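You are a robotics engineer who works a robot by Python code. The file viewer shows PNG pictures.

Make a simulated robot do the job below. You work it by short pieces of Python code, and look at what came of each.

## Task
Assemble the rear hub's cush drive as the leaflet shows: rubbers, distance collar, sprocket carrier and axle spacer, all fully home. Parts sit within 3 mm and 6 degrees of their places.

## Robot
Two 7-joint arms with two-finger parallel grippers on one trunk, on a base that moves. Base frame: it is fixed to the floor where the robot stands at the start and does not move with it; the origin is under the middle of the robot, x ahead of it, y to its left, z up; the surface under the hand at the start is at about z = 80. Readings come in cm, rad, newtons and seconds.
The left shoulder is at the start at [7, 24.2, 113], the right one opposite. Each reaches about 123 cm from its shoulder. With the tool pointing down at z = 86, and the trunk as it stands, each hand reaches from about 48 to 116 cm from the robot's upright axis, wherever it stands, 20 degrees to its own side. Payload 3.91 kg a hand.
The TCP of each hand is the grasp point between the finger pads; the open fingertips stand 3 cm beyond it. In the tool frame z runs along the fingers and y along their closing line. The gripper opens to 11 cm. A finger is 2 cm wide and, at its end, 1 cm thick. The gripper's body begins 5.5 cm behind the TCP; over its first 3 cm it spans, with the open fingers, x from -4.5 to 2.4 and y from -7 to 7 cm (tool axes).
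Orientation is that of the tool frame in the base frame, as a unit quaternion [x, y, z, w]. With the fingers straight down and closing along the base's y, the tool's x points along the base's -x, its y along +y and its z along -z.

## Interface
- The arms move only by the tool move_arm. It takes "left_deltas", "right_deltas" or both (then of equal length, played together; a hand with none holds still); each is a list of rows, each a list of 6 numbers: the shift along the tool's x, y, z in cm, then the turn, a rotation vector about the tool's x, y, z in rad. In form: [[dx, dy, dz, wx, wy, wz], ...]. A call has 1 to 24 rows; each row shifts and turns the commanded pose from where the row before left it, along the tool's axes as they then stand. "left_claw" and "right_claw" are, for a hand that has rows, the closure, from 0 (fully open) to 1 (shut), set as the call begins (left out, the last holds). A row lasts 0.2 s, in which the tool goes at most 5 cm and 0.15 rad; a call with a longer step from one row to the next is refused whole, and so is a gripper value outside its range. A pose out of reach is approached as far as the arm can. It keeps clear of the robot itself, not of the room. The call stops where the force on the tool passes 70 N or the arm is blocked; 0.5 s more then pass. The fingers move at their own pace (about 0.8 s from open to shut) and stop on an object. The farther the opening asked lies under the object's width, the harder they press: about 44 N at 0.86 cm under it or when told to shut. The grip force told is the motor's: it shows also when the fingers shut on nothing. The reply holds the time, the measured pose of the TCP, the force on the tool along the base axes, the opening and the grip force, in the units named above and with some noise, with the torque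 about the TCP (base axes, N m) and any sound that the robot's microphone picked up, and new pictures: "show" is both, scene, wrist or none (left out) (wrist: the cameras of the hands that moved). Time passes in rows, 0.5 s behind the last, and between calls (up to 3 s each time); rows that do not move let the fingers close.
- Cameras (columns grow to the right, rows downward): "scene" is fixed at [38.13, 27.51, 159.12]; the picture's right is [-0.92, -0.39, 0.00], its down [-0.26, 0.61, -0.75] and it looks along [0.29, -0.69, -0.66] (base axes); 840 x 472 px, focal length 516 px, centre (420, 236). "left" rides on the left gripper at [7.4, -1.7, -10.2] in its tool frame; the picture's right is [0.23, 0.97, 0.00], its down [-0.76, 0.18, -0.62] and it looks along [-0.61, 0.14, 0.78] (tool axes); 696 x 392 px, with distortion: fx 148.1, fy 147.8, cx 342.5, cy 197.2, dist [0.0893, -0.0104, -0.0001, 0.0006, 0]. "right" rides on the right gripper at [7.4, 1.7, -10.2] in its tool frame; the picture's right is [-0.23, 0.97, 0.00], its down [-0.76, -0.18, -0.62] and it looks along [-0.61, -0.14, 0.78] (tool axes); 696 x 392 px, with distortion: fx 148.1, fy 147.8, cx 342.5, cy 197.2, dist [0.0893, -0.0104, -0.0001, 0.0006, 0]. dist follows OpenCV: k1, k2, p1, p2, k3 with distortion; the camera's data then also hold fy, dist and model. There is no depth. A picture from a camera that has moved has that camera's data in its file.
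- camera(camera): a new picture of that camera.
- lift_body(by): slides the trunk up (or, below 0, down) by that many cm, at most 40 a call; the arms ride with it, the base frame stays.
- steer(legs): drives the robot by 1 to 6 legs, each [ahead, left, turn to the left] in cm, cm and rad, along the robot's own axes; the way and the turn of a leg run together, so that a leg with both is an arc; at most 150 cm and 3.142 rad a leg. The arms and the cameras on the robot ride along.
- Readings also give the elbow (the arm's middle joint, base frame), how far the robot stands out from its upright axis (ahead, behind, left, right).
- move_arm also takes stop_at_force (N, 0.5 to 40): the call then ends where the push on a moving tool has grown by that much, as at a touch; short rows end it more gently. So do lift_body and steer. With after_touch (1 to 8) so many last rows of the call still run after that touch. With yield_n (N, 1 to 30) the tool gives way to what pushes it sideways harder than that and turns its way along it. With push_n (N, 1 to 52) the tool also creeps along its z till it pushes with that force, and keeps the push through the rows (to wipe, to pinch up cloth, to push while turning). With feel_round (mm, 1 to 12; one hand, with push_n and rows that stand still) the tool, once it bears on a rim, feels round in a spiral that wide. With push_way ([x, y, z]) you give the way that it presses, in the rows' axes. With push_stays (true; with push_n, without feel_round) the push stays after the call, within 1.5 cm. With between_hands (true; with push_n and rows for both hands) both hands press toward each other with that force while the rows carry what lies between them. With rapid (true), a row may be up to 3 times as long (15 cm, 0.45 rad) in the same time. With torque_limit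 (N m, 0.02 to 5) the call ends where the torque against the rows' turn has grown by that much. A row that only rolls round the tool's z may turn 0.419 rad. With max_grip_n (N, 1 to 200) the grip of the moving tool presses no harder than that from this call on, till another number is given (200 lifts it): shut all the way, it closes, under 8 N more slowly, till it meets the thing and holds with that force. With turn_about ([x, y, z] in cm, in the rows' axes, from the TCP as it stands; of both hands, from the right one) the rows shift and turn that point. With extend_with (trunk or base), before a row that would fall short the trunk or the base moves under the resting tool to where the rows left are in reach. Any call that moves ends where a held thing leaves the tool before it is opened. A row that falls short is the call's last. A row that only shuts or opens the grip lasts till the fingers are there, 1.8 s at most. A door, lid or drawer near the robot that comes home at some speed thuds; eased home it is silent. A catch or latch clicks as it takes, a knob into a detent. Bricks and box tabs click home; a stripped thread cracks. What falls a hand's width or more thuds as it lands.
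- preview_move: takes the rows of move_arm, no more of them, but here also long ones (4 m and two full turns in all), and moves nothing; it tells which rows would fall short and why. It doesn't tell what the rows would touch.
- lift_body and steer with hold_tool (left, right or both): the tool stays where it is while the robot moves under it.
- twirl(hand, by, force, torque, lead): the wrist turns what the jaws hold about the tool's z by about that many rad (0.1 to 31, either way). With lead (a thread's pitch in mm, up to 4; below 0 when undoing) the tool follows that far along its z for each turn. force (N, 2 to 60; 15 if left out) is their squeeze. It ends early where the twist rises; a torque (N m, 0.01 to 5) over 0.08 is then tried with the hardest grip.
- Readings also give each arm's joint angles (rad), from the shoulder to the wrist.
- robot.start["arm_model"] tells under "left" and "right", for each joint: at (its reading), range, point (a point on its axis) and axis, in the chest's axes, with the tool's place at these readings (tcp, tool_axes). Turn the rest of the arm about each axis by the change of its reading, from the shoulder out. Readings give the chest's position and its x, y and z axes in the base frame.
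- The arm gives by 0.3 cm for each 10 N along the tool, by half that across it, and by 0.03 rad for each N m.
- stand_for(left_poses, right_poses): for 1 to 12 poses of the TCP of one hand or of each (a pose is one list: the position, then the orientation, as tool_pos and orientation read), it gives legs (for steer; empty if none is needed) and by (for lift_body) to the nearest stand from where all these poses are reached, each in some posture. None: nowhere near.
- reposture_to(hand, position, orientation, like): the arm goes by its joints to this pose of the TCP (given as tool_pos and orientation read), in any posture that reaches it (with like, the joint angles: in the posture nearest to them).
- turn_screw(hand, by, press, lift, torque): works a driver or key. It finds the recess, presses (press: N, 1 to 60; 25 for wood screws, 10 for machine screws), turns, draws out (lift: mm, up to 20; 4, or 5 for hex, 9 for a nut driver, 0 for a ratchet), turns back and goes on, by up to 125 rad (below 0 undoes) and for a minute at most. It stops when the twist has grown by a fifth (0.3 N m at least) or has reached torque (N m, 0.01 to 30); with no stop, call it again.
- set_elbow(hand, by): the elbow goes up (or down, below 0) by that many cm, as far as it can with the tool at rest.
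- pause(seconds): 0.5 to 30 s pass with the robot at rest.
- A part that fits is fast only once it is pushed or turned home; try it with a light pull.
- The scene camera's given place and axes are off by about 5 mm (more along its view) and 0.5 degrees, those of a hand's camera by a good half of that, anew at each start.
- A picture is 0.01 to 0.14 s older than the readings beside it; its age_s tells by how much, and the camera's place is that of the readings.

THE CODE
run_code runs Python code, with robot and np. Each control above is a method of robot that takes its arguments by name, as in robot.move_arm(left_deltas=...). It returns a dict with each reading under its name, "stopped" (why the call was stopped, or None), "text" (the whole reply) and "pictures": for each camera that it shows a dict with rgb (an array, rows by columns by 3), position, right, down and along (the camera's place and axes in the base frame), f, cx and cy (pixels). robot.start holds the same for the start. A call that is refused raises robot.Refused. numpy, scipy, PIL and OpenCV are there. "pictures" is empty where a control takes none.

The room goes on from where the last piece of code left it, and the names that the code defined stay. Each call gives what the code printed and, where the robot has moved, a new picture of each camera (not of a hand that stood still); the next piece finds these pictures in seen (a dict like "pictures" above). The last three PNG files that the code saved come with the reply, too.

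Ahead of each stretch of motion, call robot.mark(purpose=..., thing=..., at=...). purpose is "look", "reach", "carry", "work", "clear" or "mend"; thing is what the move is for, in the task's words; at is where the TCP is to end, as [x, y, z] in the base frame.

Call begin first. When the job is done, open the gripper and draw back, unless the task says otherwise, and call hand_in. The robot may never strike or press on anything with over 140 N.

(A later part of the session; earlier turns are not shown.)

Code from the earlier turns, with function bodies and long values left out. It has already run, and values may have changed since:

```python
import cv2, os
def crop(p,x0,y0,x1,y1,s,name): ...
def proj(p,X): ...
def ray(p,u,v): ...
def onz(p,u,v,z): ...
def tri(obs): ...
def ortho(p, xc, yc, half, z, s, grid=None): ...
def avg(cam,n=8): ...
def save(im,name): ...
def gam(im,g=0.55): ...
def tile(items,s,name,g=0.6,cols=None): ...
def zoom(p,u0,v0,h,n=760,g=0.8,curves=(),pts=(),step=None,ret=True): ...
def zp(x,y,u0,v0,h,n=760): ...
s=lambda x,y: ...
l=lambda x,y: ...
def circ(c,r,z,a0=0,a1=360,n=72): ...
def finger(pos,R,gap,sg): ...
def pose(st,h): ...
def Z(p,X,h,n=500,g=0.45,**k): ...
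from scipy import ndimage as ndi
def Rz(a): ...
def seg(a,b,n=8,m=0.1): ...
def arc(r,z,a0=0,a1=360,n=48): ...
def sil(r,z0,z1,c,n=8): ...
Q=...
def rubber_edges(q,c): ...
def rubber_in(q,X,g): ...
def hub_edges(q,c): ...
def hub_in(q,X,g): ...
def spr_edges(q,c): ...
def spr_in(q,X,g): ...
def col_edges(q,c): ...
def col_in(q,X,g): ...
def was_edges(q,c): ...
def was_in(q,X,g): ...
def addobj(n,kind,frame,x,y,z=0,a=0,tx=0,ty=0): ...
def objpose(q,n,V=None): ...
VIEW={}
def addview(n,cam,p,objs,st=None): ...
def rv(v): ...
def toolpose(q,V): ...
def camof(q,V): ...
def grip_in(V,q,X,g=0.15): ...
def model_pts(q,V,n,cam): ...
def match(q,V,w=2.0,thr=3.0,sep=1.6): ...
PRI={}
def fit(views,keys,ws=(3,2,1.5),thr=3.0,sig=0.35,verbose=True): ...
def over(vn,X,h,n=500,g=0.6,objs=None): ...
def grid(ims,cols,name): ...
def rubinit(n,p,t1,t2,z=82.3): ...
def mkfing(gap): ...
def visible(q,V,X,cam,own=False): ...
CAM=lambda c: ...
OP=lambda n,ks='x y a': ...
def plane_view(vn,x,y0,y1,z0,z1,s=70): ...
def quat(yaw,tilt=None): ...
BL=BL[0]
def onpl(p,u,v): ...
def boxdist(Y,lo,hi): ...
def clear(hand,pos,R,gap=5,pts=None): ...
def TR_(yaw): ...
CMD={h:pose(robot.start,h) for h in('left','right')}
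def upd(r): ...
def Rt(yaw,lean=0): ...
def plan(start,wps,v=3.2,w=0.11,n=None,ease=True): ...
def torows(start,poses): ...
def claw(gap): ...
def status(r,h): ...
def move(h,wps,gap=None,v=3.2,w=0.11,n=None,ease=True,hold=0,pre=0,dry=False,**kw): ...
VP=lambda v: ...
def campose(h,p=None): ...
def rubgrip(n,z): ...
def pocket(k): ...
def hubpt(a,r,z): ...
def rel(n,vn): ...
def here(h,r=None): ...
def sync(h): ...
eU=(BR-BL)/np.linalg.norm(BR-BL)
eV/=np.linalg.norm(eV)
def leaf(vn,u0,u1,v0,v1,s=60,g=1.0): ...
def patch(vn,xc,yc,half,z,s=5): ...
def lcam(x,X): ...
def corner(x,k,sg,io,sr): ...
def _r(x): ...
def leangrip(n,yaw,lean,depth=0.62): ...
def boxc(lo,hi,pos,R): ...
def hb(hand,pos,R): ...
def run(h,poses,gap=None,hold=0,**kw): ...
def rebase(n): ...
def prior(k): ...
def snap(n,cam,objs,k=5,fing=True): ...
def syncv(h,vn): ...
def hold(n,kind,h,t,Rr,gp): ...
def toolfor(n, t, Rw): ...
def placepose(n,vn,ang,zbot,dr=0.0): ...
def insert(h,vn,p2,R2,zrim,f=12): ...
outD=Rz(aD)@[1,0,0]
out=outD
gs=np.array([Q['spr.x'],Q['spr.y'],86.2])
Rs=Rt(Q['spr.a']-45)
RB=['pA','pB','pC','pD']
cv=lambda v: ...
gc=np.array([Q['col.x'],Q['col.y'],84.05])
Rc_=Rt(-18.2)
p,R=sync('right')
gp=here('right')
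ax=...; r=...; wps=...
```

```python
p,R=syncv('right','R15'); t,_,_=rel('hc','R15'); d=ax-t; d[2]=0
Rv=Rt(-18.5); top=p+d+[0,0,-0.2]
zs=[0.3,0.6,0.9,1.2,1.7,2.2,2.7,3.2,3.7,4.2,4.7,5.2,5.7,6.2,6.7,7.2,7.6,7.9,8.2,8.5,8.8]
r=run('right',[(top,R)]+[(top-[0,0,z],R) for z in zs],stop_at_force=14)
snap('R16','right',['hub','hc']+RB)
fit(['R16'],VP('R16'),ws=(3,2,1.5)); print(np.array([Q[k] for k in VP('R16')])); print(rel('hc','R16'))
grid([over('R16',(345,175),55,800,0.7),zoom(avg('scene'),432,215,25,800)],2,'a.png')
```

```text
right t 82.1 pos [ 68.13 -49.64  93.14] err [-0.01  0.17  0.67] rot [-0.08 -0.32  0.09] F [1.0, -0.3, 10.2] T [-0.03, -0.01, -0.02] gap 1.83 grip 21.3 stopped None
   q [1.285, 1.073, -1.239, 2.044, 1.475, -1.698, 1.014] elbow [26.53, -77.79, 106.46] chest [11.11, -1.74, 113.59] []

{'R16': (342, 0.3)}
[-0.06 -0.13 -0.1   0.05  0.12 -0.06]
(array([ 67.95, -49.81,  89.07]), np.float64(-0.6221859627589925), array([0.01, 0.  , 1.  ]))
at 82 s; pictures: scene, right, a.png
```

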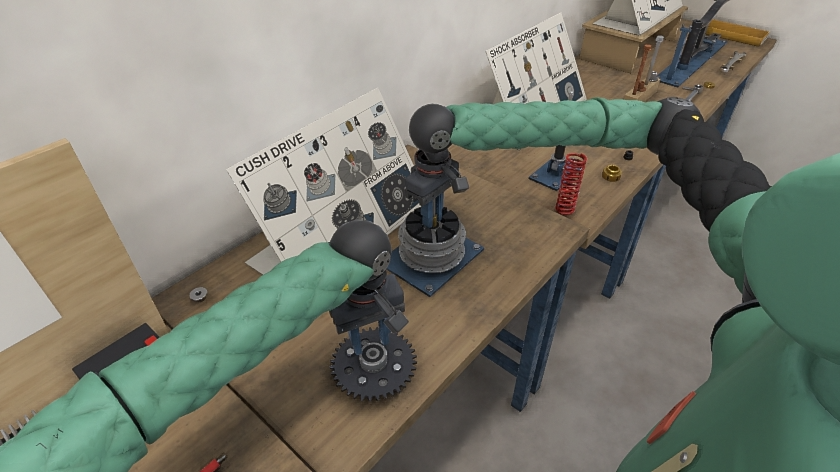

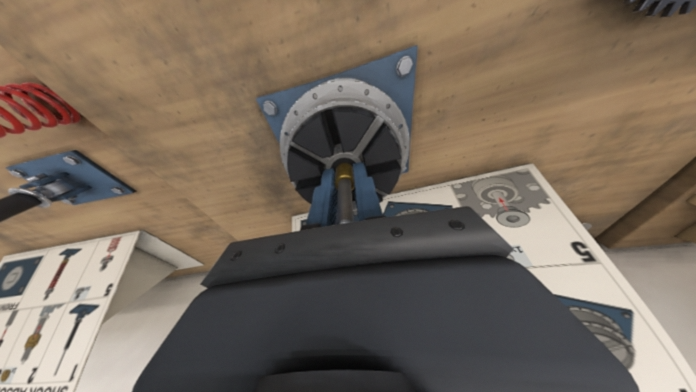

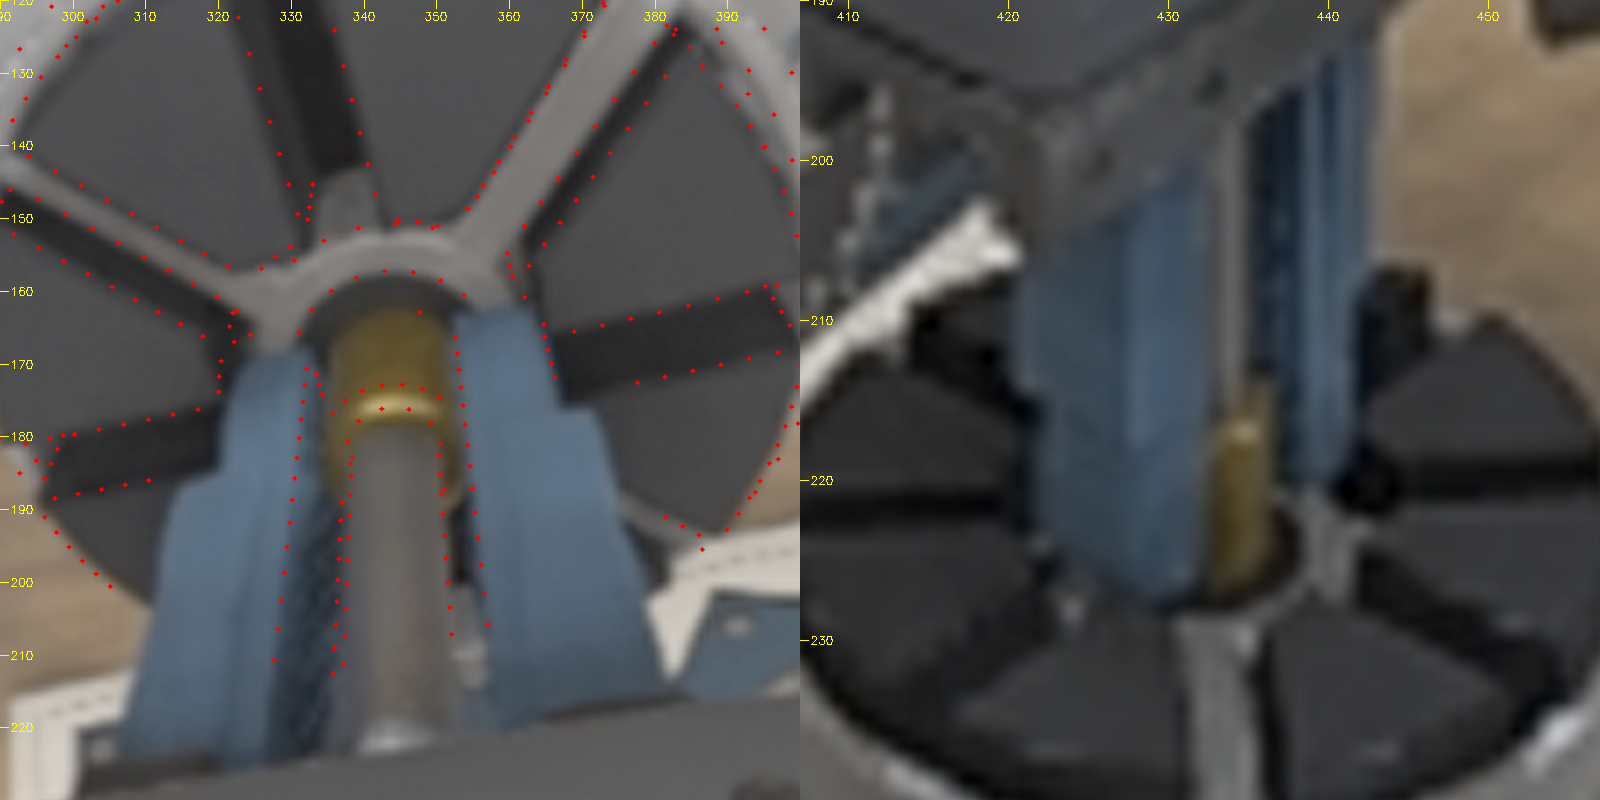

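```python
def fakecam(h,pos,R):
    V=dict(n='R0' if h=='right' else 'L0',cam=h,p=VIEW['R0']['p'],tp=np.array(pos,float),tR=R,gap=2.3); return V,camof(Q,V)
T=np.vstack([circ(ax,6,89.5,n=12),circ(ax,7.6,92,n=12),circ(ax,6,96.5,n=12),[[ax[0],ax[1],98.5]]])
for pos in([58,-70,89],[58,-70,93],[58,-72,96],[55,-68,92]):
    for y in(-30,-15,0,15,30):
        V,c=fakecam('right',pos,Rt(y)); uv=proj(c,T); d=T-c['position']; L=np.linalg.norm(d,axis=1,keepdims=True)
        ok=(uv[:,0]<692)&(uv[:,1]>3)&(d@c['along']/L[:,0]>0.38)
        m=np.zeros((392,696),np.uint8); cv2.fillPoly(m,[np.array([[200,286],[230,240],[470,207],[512,255],[600,340],[640,392],[135,392]]),np.array([[300,230],[320,165],[375,160],[390,215]])],1)
        occ=np.array([m[int(np.clip(v,0,391)),int(np.clip(u,0,695))] for u,v in uv])>0
        print(pos,y,(ok&~occ).sum(),len(T),proj(c,ax+[0,0,90]),proj(c,ax+[0,0,97]),'elev',round(np.degrees(np.arctan2(c['position'][2]-91,np.linalg.norm(c['position'][:2]-ax[:2])))))
```

```text
[58, -70, 89] -30 6 37 [773.37 102.86] [-75906.84   1516.64] elev 21
[58, -70, 89] -15 12 37 [690.64 193.12] [412.37 209.07] elev 19
[58, -70, 89] 0 17 37 [589.85 244.99] [734.45 350.55] elev 18
[58, -70, 89] 15 13 37 [517.86 272.01] [608.19 368.75] elev 17
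[58, -70, 89] 30 2 37 [464.01 287.02] [515.67 371.06] elev 16
[58, -70, 93] -30 11 37 [693.01  80.28] [258.49 207.66] elev 29
[58, -70, 93] -15 22 37 [608.7  164.74] [766.95 227.27] elev 27
[58, -70, 93] 0 25 37 [541.02 213.05] [643.3  280.87] elev 26
[58, -70, 93] 15 15 37 [488.77 241.27] [548.61 304.49] elev 24
[58, -70, 93] 30 2 37 [446.45 258.3 ] [481.88 316.06] elev 23
[58, -72, 96] -30 14 37 [672.22  52.6 ] [655.21 118.67] elev 33
[58, -72, 96] -15 24 37 [597.98 141.14] [736.89 181.23] elev 31
[58, -72, 96] 0 31 37 [536.03 193.5 ] [621.3  242.69] elev 29
[58, -72, 96] 15 19 37 [486.96 224.81] [537.45 273.31] elev 28
[58, -72, 96] 30 3 37 [446.61 244.02] [476.99 289.64] elev 27
[55, -68, 92] -30 16 37 [657.86 142.39] [735.85 205.61] elev 26
[55, -68, 92] -15 24 37 [575.92 203.84] [713.25 280.42] elev 24
[55, -68, 92] 0 17 37 [514.12 238.45] [595.46 311.25] elev 23
[55, -68, 92] 15 8 37 [465.99 258.79] [513.54 324.42] elev 22
[55, -68, 92] 30 0 37 [426.14 270.95] [453.8  330.81] elev 21
at 82 s; pictures: none, as the robot has not moved
```

```python
wait=np.array([57.5,-71.,95.])
robot.mark(purpose='clear',thing='distance collar',at=[float(a) for a in wait])
p,R=CMD['right']
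r=move('right',[(p+[0,0,0.95],R)],gap=2.3,n=2,ease=False,hold=1)
p,R=sync('right'); pc=np.array([ax[0]+0.06,ax[1],0])
wps=[(pc+[0,0,96.5],R),(pc+[0,0,100.7],R),(np.array([66.3,-53.5,102.3]),Rt(-16)),(np.array([61,-63.5,99.5]),Rt(-8)),(wait,Rt(-3))]
print(np.array([a for a,_ in plan(CMD['right'],wps,2.8)]))
r=move('right',wps,v=2.8)
addobj('pc','col','world',Q['hx'],Q['hy'],Q['hz'])
snap('R17','right',['hub','pc']+RB); addview('S7','scene',avg('scene'),['hub','pc']+RB)
fit(['R17'],VP('R17'),ws=(3,2,1.5)); print(np.array([Q[k] for k in VP('R17')]))
fit(['R17','S7'],VP('R17')+OP('pc','x y z'),ws=(2,1.5))
grid([over('R17',(560,200),90,800,0.7),over('S7',(432,218),32,800,0.6,objs=['pc'])],2,'a.png')
```

```text
right t 83.7 pos [ 68.06 -49.86  93.51] err [-0.08 -0.05  0.09] rot [-0.18 -0.18  0.2 ] F [0.4, -1.0, -0.3] T [0.0, 0.01, 0.01] gap 2.77 grip 0.0 stopped None
   q [1.288, 1.073, -1.236, 2.047, 1.478, -1.705, 1.016] elbow [26.76, -77.89, 106.69] chest [11.13, -1.77, 113.47] []
[[ 68.06 -49.83  94.19]
 [ 68.08 -49.81  96.24]
 [ 68.08 -49.81  99.23]
 [ 67.93 -50.13 101.22]
 [ 66.63 -52.83 102.24]
 [ 65.41 -55.23 102.17]
 [ 64.14 -57.59 101.66]
 [ 62.85 -59.95 100.88]
 [ 61.62 -62.28  99.98]
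 [ 60.49 -64.53  99.06]
 [ 59.44 -66.73  97.91]
 [ 58.44 -68.89  96.53]
 [ 57.73 -70.48  95.39]
 [ 57.5  -71.    95.  ]]
right t 86.9 pos [ 57.48 -70.95  95.09] err [-0.02  0.05  0.09] rot [0.12 0.11 0.14] F [0.7, 0.0, -0.3] T [0.01, -0.02, 0.02] gap 2.34 grip 0.0 stopped None
   q [1.21, 1.431, -1.147, 1.977, 1.545, -1.648, 0.332] elbow [7.84, -80.74, 111.07] chest [10.96, -1.85, 113.36] []

{'R17': (292, 0.23)}
[ 0.1   0.09 -0.07 -0.02  0.12 -0.07]
pc.x=68.04(0.02)  pc.y=-49.80(0.02)  pc.z=89.35(0.02)
{'R17': (293, 0.24), 'S7': (406, 0.2)}
at 87 s; pictures: scene, right, a.png
```

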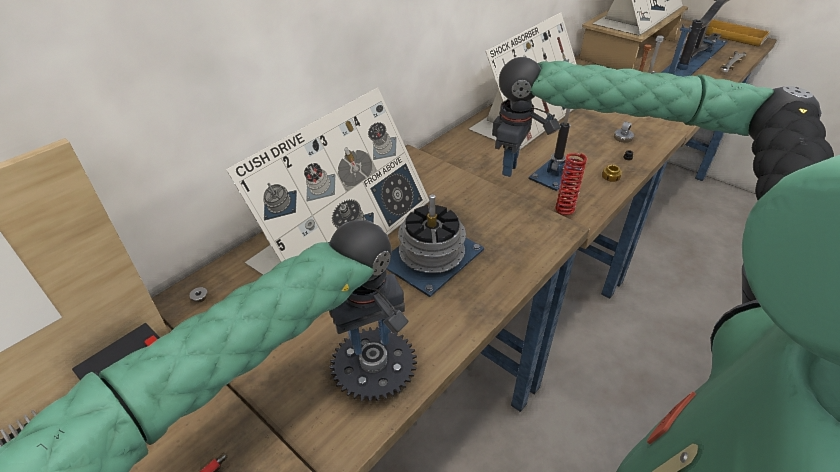

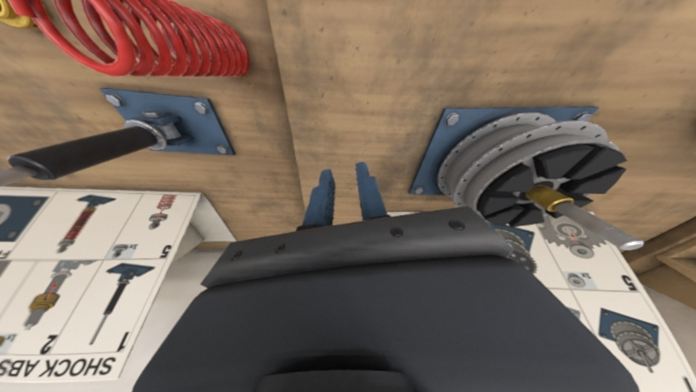

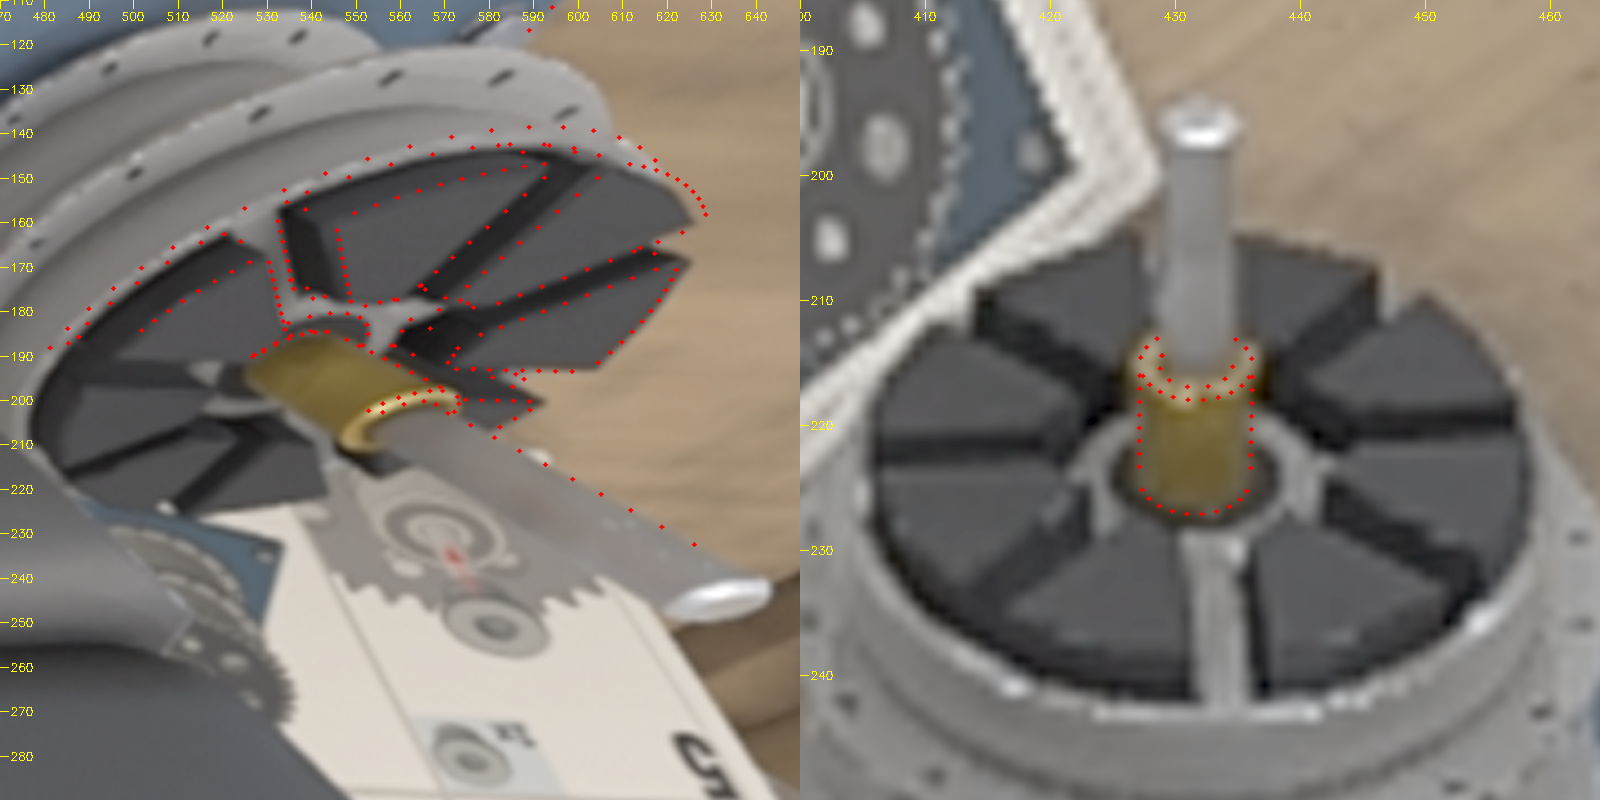

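```python
snap('L9','left',['spr'])
fit(['S0','L0','L2','L5','L9'],VP('L9')+OP('spr')+['sb','sd0','sd1','sh','sH','sP','shr','shR'],ws=(2,1.5))
print(np.array([Q[k] for k in VP('L9')]))
def blob(vn,X,h=9,bright=True):
    c=cv(vn); u,v=proj(c,X); u0,v0=int(round(u)),int(round(v)); im=c['rgb'].astype(float).mean(-1)[v0-h:v0+h+1,u0-h:u0+h+1]
    t=(np.percentile(im,97)+np.percentile(im,20))/2; m=im>t; lab,n=ndi.label(m); k=lab[h,h] or 1+np.argmax(ndi.sum(m,lab,range(1,n+1)))
    mm=ndi.binary_dilation(lab==k); w=np.clip((im-np.percentile(im,20))/(np.percentile(im,97)-np.percentile(im,20)),0,1)*mm
    y,x=ndi.center_of_mass(w); return c,u0-h+x,v0-h+y
t,R=objpose(Q,'spr')
for k in range(4):
    X=t+R@Rz(90*k)@[4.47,0,3.3]; o=[blob(v,X,h) for v,h in(('S0',6),('L0',7),('L5',7))]
    Y,e=tri(o); d=Y-t; print(k,d,np.hypot(*d[:2]),np.degrees(np.arctan2(d[1],d[0]))-90*k,e)
gs=np.array([Q['spr.x'],Q['spr.y'],86.3]); Rs=Rt(Q['spr.a']-45)
robot.mark(purpose='reach',thing='sprocket carrier',at=[float(a) for a in gs])
syncv('left','L9')
r=move('left',[(gs,Rs)],n=7,gap=6.2)
p,R=sync('left'); print('off',R.T@(gs-p))
r=move('left',[(gs,Rs)],gap=0,n=1,ease=False,hold=4,max_grip_n=200)
gp=here('left'); print(gp[0])
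hold('hs','spr','left',*objpose(Q,'spr'),gp)
```

```text
spr.x=66.50(0.00)  spr.y=-18.59(0.00)  spr.a=1.81(0.08)  sb=2.35(0.01)  sd0=1.15(0.00)  sd1=1.87(0.00)  sh=0.63(0.01)  sH=5.10(0.01)  sP=2.53(0.01)  shr=0.68(0.00)  shR=4.57(0.01)
{'S0': (839, 0.1), 'L0': (426, 0.19), 'L2': (634, 0.22), 'L5': (710, 0.2), 'L9': (156, 0.18)}
[-0.02 -0.08 -0.06 -0.01  0.   -0.02]
0 [4.47 0.15 3.46] 4.468393363551675 1.9426760333790198 [array([ 0.2, -0. ]), array([-0. ,  0.3]), array([ 0.1, -0. ])]
1 [-0.16  4.51  3.45] 4.516539943267233 2.0294932937627976 [array([0.1, 0. ]), array([0., 0.]), array([-0.1,  0.1])]
2 [-4.51 -0.13  3.45] 4.507347504010069 -358.3741125950497 [array([ 0.1, -0.1]), array([0. , 0.3]), array([ 0., -0.])]
3 [ 0.1  -4.48  3.43] 4.478862454680329 -358.72063440970356 [array([0.1, 0. ]), array([-0. ,  0.1]), array([-0. ,  0.1])]
left t 88.6 pos [ 66.61 -18.6   86.62] err [ 0.11 -0.01  0.32] rot [-0.11  0.04 -0.35] F [-0.9, 0.1, -0.3] T [0.01, -0.01, -0.02] gap 6.21 grip 0.1 stopped None
   q [1.546, 0.51, -1.696, 2.107, -1.667, 1.459, -2.042] elbow [76.28, 31.01, 111.83] chest [10.96, -1.85, 113.36] []
off [ 0.07 -0.    0.26]
left t 89.7 pos [ 66.49 -18.61  86.19] err [-0.01 -0.02 -0.11] rot [ 0.04  0.11 -0.09] F [-0.1, -1.9, 0.7] T [0.21, -0.06, -0.08] gap 4.66 grip 44.2 stopped None
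   q [1.543, 0.511, -1.698, 2.108, -1.67, 1.459, -2.04] elbow [76.24, 30.77, 111.08] chest [10.95, -1.87, 113.36] []
[ 66.51 -18.62  86.24]
hs [-0.02  0.02 -6.22] [ 0.06 -0.08 45.08]
at 90 s; pictures: scene, left
```

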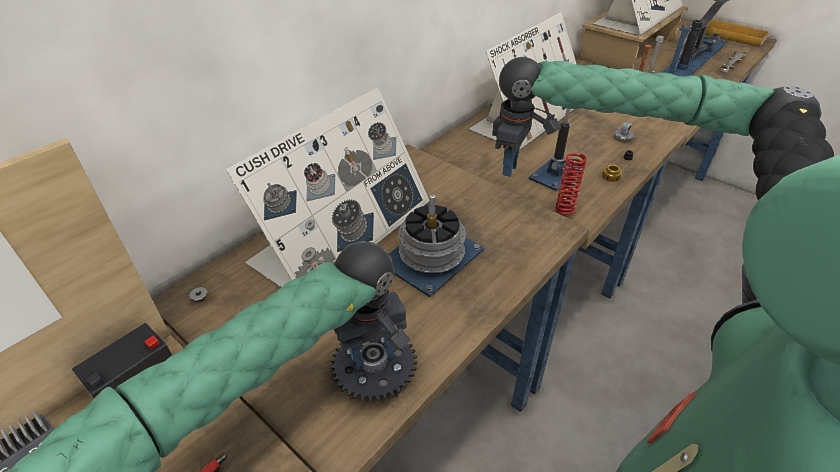

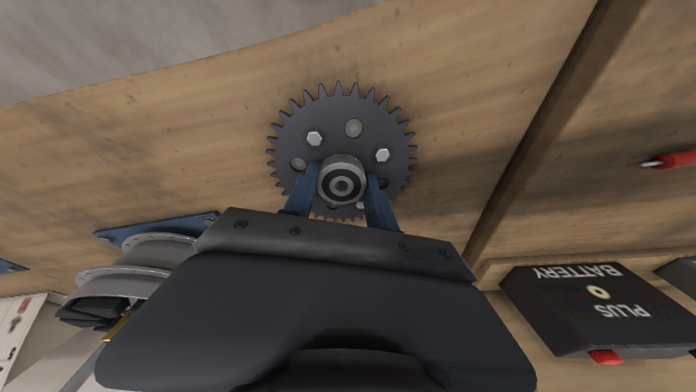

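```python
Q['hs.y']=0; Q['hs.tx']=Q['hs.ty']=0
p0,R0_=sync('left')
hp,hR=toolfor('hs',ax+[0,0,98.1],Rz(Q['ha'])); print(hp)
robot.mark(purpose='carry',thing='sprocket carrier',at=[float(a) for a in ax+[0,0,94.7]])
wps=[(p0+[0,0,5],R0_),(np.array([66.7,-24,100.]),Rt(-49)),(np.array([67.3,-37,105.5]),Rt(-57)),(hp,hR)]
print(np.array([a for a,_ in plan(CMD['left'],wps,2.8)]))
move('left',wps,v=2.8,dry=True)
r=move('left',wps,v=2.8)
snap('L10','left',['hub','hs']); snap('R18','right',['hub','pc']+RB); addview('S8','scene',avg('scene'),['hub','pc']+RB)
grid([over('L10',(340,140),100,800,0.7),zoom(cv('R18'),595,220,105,800,0.6),zoom(cv('S8'),432,200,50,800,0.6)],3,'a.png')
```

```text
[ 68.03 -49.83 104.32]
[[ 66.51 -18.62  86.93]
 [ 66.51 -18.62  88.96]
 [ 66.51 -18.63  91.51]
 [ 66.54 -19.29  94.04]
 [ 66.58 -20.74  96.51]
 [ 66.65 -22.57  98.68]
 [ 66.72 -24.4  100.32]
 [ 66.8  -26.45 101.78]
 [ 66.91 -28.83 103.16]
 [ 67.03 -31.41 104.32]
 [ 67.15 -34.08 105.14]
 [ 67.28 -36.69 105.5 ]
 [ 67.42 -39.24 105.49]
 [ 67.56 -41.83 105.43]
 [ 67.71 -44.46 105.26]
 [ 67.87 -47.12 104.91]
 [ 67.99 -49.15 104.49]
 [ 68.03 -49.83 104.32]]
18 rows; max 2.8644790646732794 0.026135692162164735 leaflet 17.7
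every row is in reach
left t 93.8 pos [ 67.77 -49.91 104.18] err [-0.26 -0.08 -0.14] rot [ 0.14 -0.22  0.2 ] F [-0.3, 0.6, -8.8] T [-0.02, 0.02, -0.01] gap 4.66 grip 43.6 stopped None
   q [1.716, -0.056, -1.531, 1.452, -1.442, 1.616, -2.477] elbow [72.72, 0.67, 121.32] chest [11.12, -2.25, 113.17] []
at 94 s; pictures: scene, left
```

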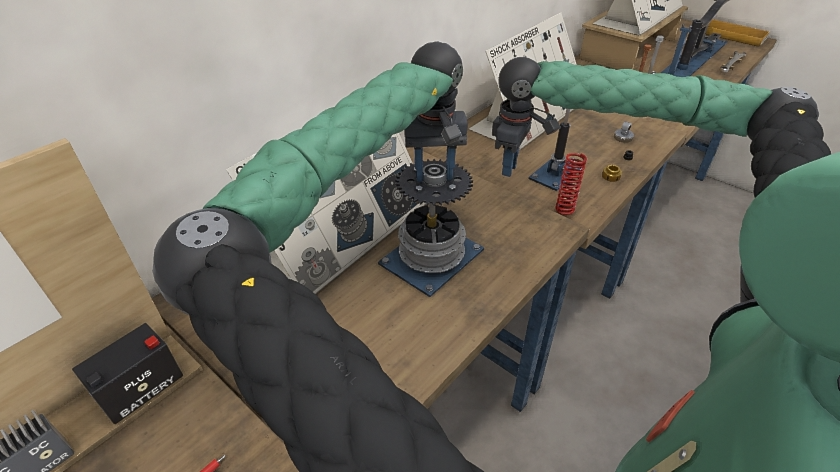

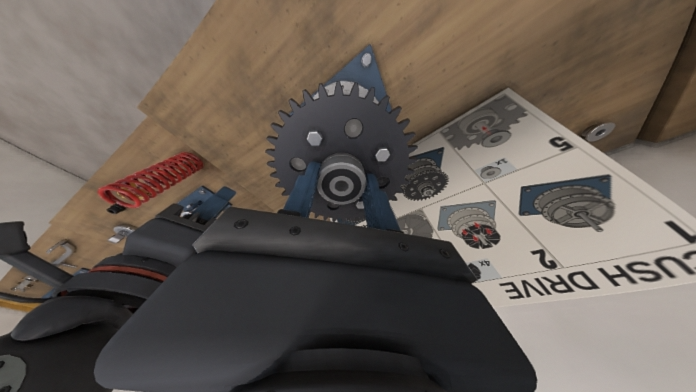

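```python
def virt(vn,target,fov,n=800,g=0.6,curves=()):
    c=cv(vn); d=np.array(target,float)-c['position']; d/=np.linalg.norm(d); rt=np.cross(d,[0,0,1]); rt/=np.linalg.norm(rt); dn=np.cross(d,rt)
    f=n/2/np.tan(np.radians(fov/2)); v,u=np.meshgrid(np.arange(n)-n/2,np.arange(n)-n/2,indexing='ij')
    D=d+u[...,None]/f*rt+v[...,None]/f*dn; uv=proj(c,c['position']+D).astype(np.float32)
    im=cv2.remap(c['rgb'],uv[...,0],uv[...,1],cv2.INTER_CUBIC); im[(D@c['along'])/np.linalg.norm(D,axis=-1)<0.36]=0; im=gam(im,g).copy()
    vc=dict(position=c['position'],right=rt,down=dn,along=d,f=f,cx=n/2,cy=n/2)
    for cu in curves: cv2.polylines(im,[np.round(proj(vc,cu)*16).astype(np.int32)],False,(255,0,0),1,cv2.LINE_AA,4)
    return im
PRI.update({'hs.z':(Q['hs.z'],0.1),'hs.tx':(0,1),'hs.ty':(0,1)})
fit(['L10'],VP('L10')+OP('hs','x y z a tx ty'),ws=(2,1.5)); print(np.array([Q[k] for k in VP('L10')]))
t,a,zv=rel('hs','L10'); print(t,a,zv,'axle',ax,Q['ha'])
addobj('ws','spr','world',*t,a)
VIEW['S8']['objs']=['hub','pc','ws']+RB
PRI['ws.z']=(t[2],0.05)
fit(['S8'],OP('ws','x y z a'),ws=(2,1.5))
fit(['R18'],VP('R18'),ws=(2,1.5))
grid([over('L10',(340,140),100,750,0.7),virt('R18',ax+[0,0,96],55,750),over('S8',(432,200),50,750,0.6,objs=['ws'])],3,'b.png')
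```

```text
hs.x=-0.05(0.02)  hs.y=-0.03(0.02)  hs.z=-6.23(0.02)  hs.a=44.96(0.17)  hs.tx=-0.21(0.21)  hs.ty=0.02(0.19)
{'L10': (172, 0.17)}
[-0.03 -0.07 -0.01 -0.05  0.03  0.01]
[ 67.72 -50.01  97.92] -18.18609375278807 [ 0. -0.  1.] axle [ 68.02 -49.81   0.  ] -18.209047215179144
ws.x=67.73(0.03)  ws.y=-49.92(0.07)  ws.z=97.90(0.05)  ws.a=-17.53(0.39)
{'S8': (475, 0.2)}

{'R18': (291, 0.24)}
at 94 s; pictures: none, as the robot has not moved
```

View /workdir/runs/start0/b.png

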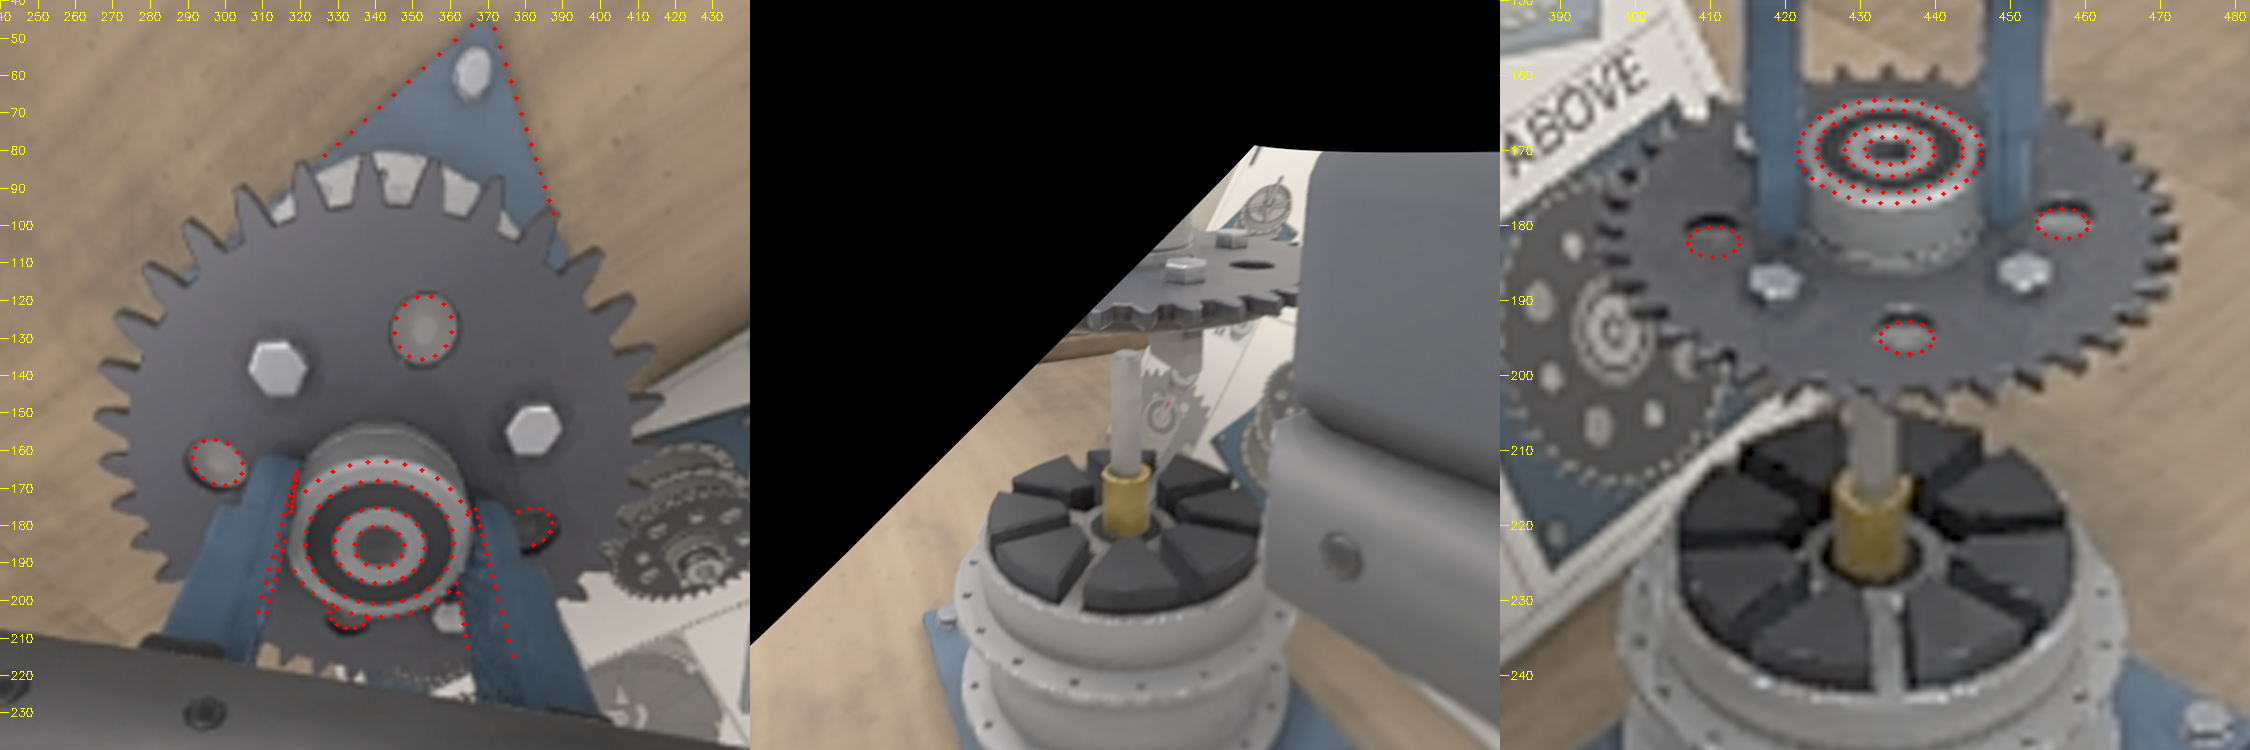

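```python
p,R=syncv('left','L10')
t=np.array([67.72,-49.97,97.92]); d=ax-t; d[2]=-1.9
D=Rz(-0.15)
r=move('left',[(p+d*[1,1,0.4],D@R),(p+d,D@R)],n=3,ease=False,hold=1)
snap('L11','left',['hub','hs']); snap('R19','right',['hub','pc']+RB); addview('S9','scene',avg('scene'),['hub','pc','ws']+RB)
fit(['L11'],VP('L11'),ws=(2,1.5)); print(np.array([Q[k] for k in VP('L11')]))
t,a,zv=rel('hs','L11'); print(t,a,zv,'axle',ax,Q['ha'])
addobj('ws','spr','world',*t,a); PRI['ws.z']=(t[2],0.04)
fit(['S9'],OP('ws','x y z a'),ws=(2,1.5)); fit(['R19'],VP('R19'),ws=(2,1.5))
def lugs(t,a,h=1.8): return sum([boxc([2.8,-.35,0],[5.1,.35,h],t,Rz(a+90*k)) for k in range(4)],[])+[circ(t,2.35,t[2]+5.1),circ(t,7.6,t[2]+2.8)]
grid([virt('R19',ax+[0,0,95],50,800),virt('R19',ax+[0,0,95],50,800,curves=lugs(t,a))],2,'a.png')
```

```text
left t 94.7 pos [ 68.17 -49.77 102.2 ] err [ 0.11  0.12 -0.04] rot [0.09 0.03 0.11] F [-0.3, 0.3, -8.9] T [0.01, 0.02, 0.0] gap 4.66 grip 43.9 stopped None
   q [1.696, -0.049, -1.546, 1.457, -1.459, 1.599, -2.482] elbow [73.36, 1.0, 120.2] chest [11.1, -2.28, 113.17] []

{'L11': (170, 0.2)}
[-0.03 -0.04 -0.01 -0.02  0.02  0.01]
[ 68.16 -49.72  96.02] -18.194322662601746 [ 0. -0.  1.] axle [ 68.02 -49.81   0.  ] -18.209047215179144
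ws.x=68.18(0.02)  ws.y=-49.76(0.05)  ws.z=96.01(0.04)  ws.a=-20.33(0.37)
{'S9': (428, 0.2)}

{'R19': (285, 0.23)}
at 95 s; pictures: scene, left, a.png
```

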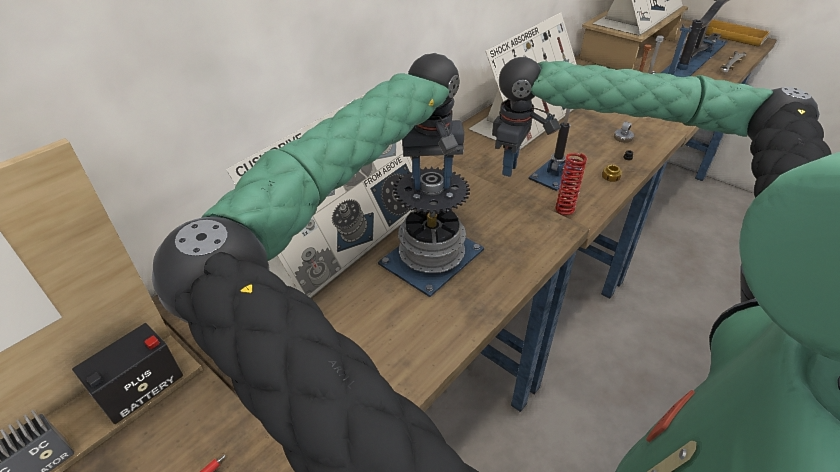

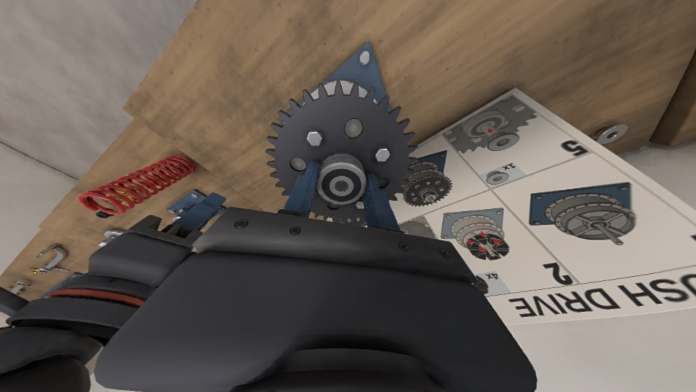

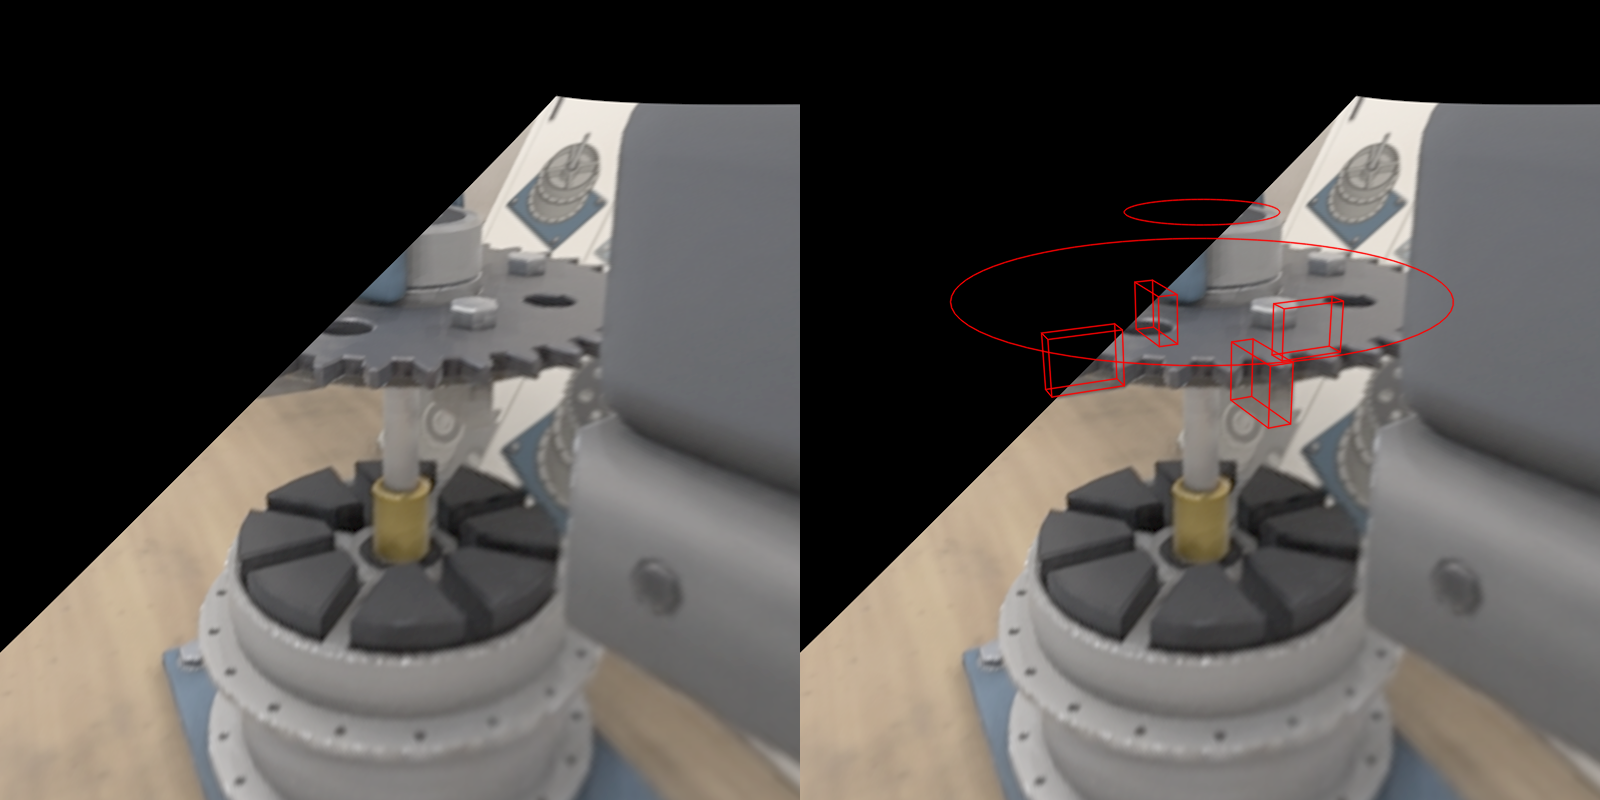

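```python
p,R=syncv('left','L11'); top=p+[-0.11,-0.06,-0.3]
zs=list(np.arange(0.4,8.5,0.42))
r=run('left',[(top,R)]+[(top-[0,0,z],R) for z in zs],stop_at_force=16)
print(r['text'].split('\n')[-1])
def look_spr(k):
    snap('L%d'%k,'left',['hub','hs']); snap('Rs%d'%k,'right',['hub']); addview('Ss%d'%k,'scene',avg('scene'),['hub','ws'])
    fit(['L%d'%k],VP('L%d'%k),ws=(2,1.5)); print(np.array([Q[a] for a in VP('L%d'%k)]))
    t,a,zv=rel('hs','L%d'%k); print(t,a,zv)
    addobj('ws','spr','world',*t,a)
    grid([virt('Rs%d'%k,ax+[0,0,92],50,700),over('Ss%d'%k,(432,215),50,700,0.6,objs=['ws']),over('L%d'%k,(340,140),100,700,0.7)],3,'a.png')
look_spr(12)
```

```text
left t 99.4 pos [ 68.06 -49.75  94.88] err [-0.03  0.08  1.31] rot [-0.13  0.1   0.07] F [-1.6, -2.8, -7.5] T [-0.11, 0.08, 0.02] gap 4.66 grip 43.6 stopped stopped in row 21 (left hand): the force on the tool changed by as much as was asked; the commanded pose now lies on the row's line, as far along as the tool got
   q [1.635, -0.047, -1.611, 1.473, -1.511, 1.527, -2.471] elbow [73.74, 0.8, 116.64] chest [10.95, -2.31, 112.95] []
stopped in row 21 (left hand): the force on the tool changed by as much as was asked; the commanded pose now lies on the row's line, as far along as the tool got

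{'L12': (171, 0.2)}
[-0.07 -0.02 -0.03 -0.    0.04  0.01]
[ 68.02 -49.75  88.6 ] -18.09872884463046 [0. 0. 1.]
at 99 s; pictures: scene, left
```

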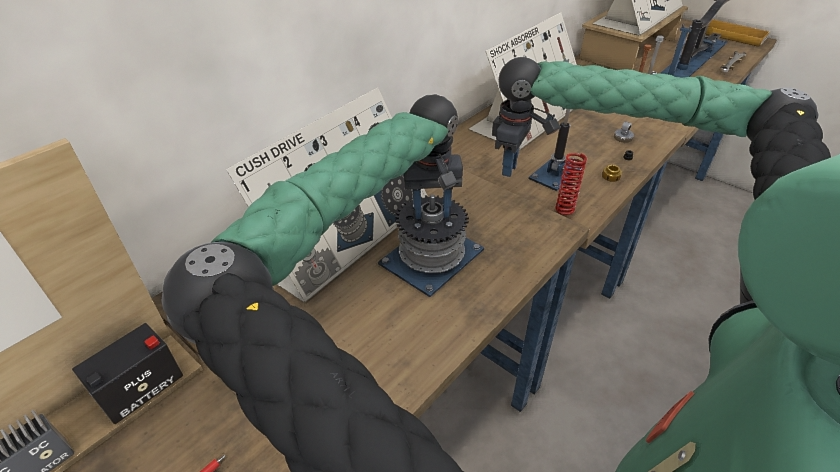

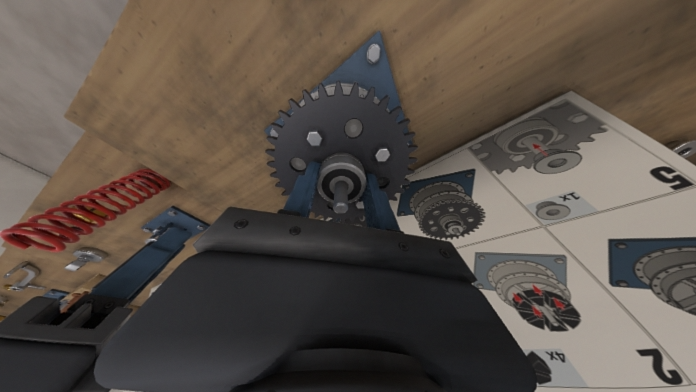

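View /workdir/runs/start0/a.png

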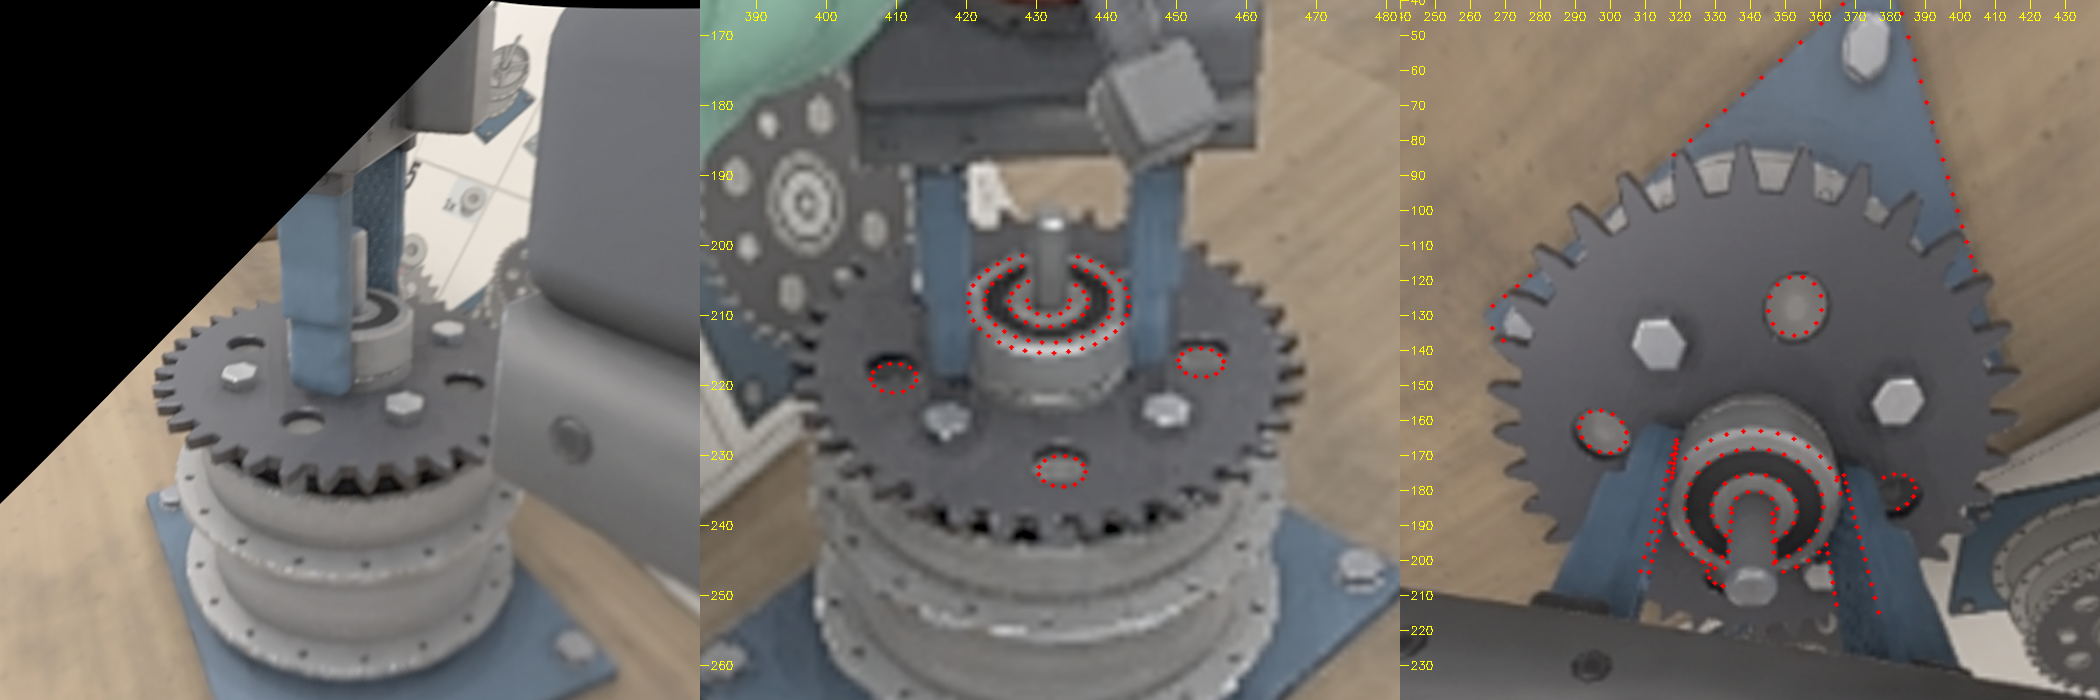

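```python
def leaf(vn,u0,u1,v0,v1,s=60,g=0.8):
    cam=camof(Q,VIEW[vn]); vv,uu=np.meshgrid(np.arange(v1,v0,-1/s),np.arange(u0,u1,1/s),indexing='ij')
    X=BL+uu[...,None]*eU+vv[...,None]*eV; D=X-cam['position']; ok=(D@cam['along'])/np.linalg.norm(D,axis=-1)>0.36
    uv=np.where(ok[...,None],proj(cam,X),-10).astype(np.float32)
    return gam(cv2.remap(cam['rgb'],uv[...,0],uv[...,1],cv2.INTER_CUBIC),g)
save(np.hstack([leaf('L4',0,11,0,14,70),leaf('R16',0,11,0,14,70)]),'b.png')
save(np.hstack([leaf('L12',11,25,0,14,65),leaf('L1',0,11,0,14,65)]),'c.png')
```

```text
at 99 s; pictures: b.png, c.png
```

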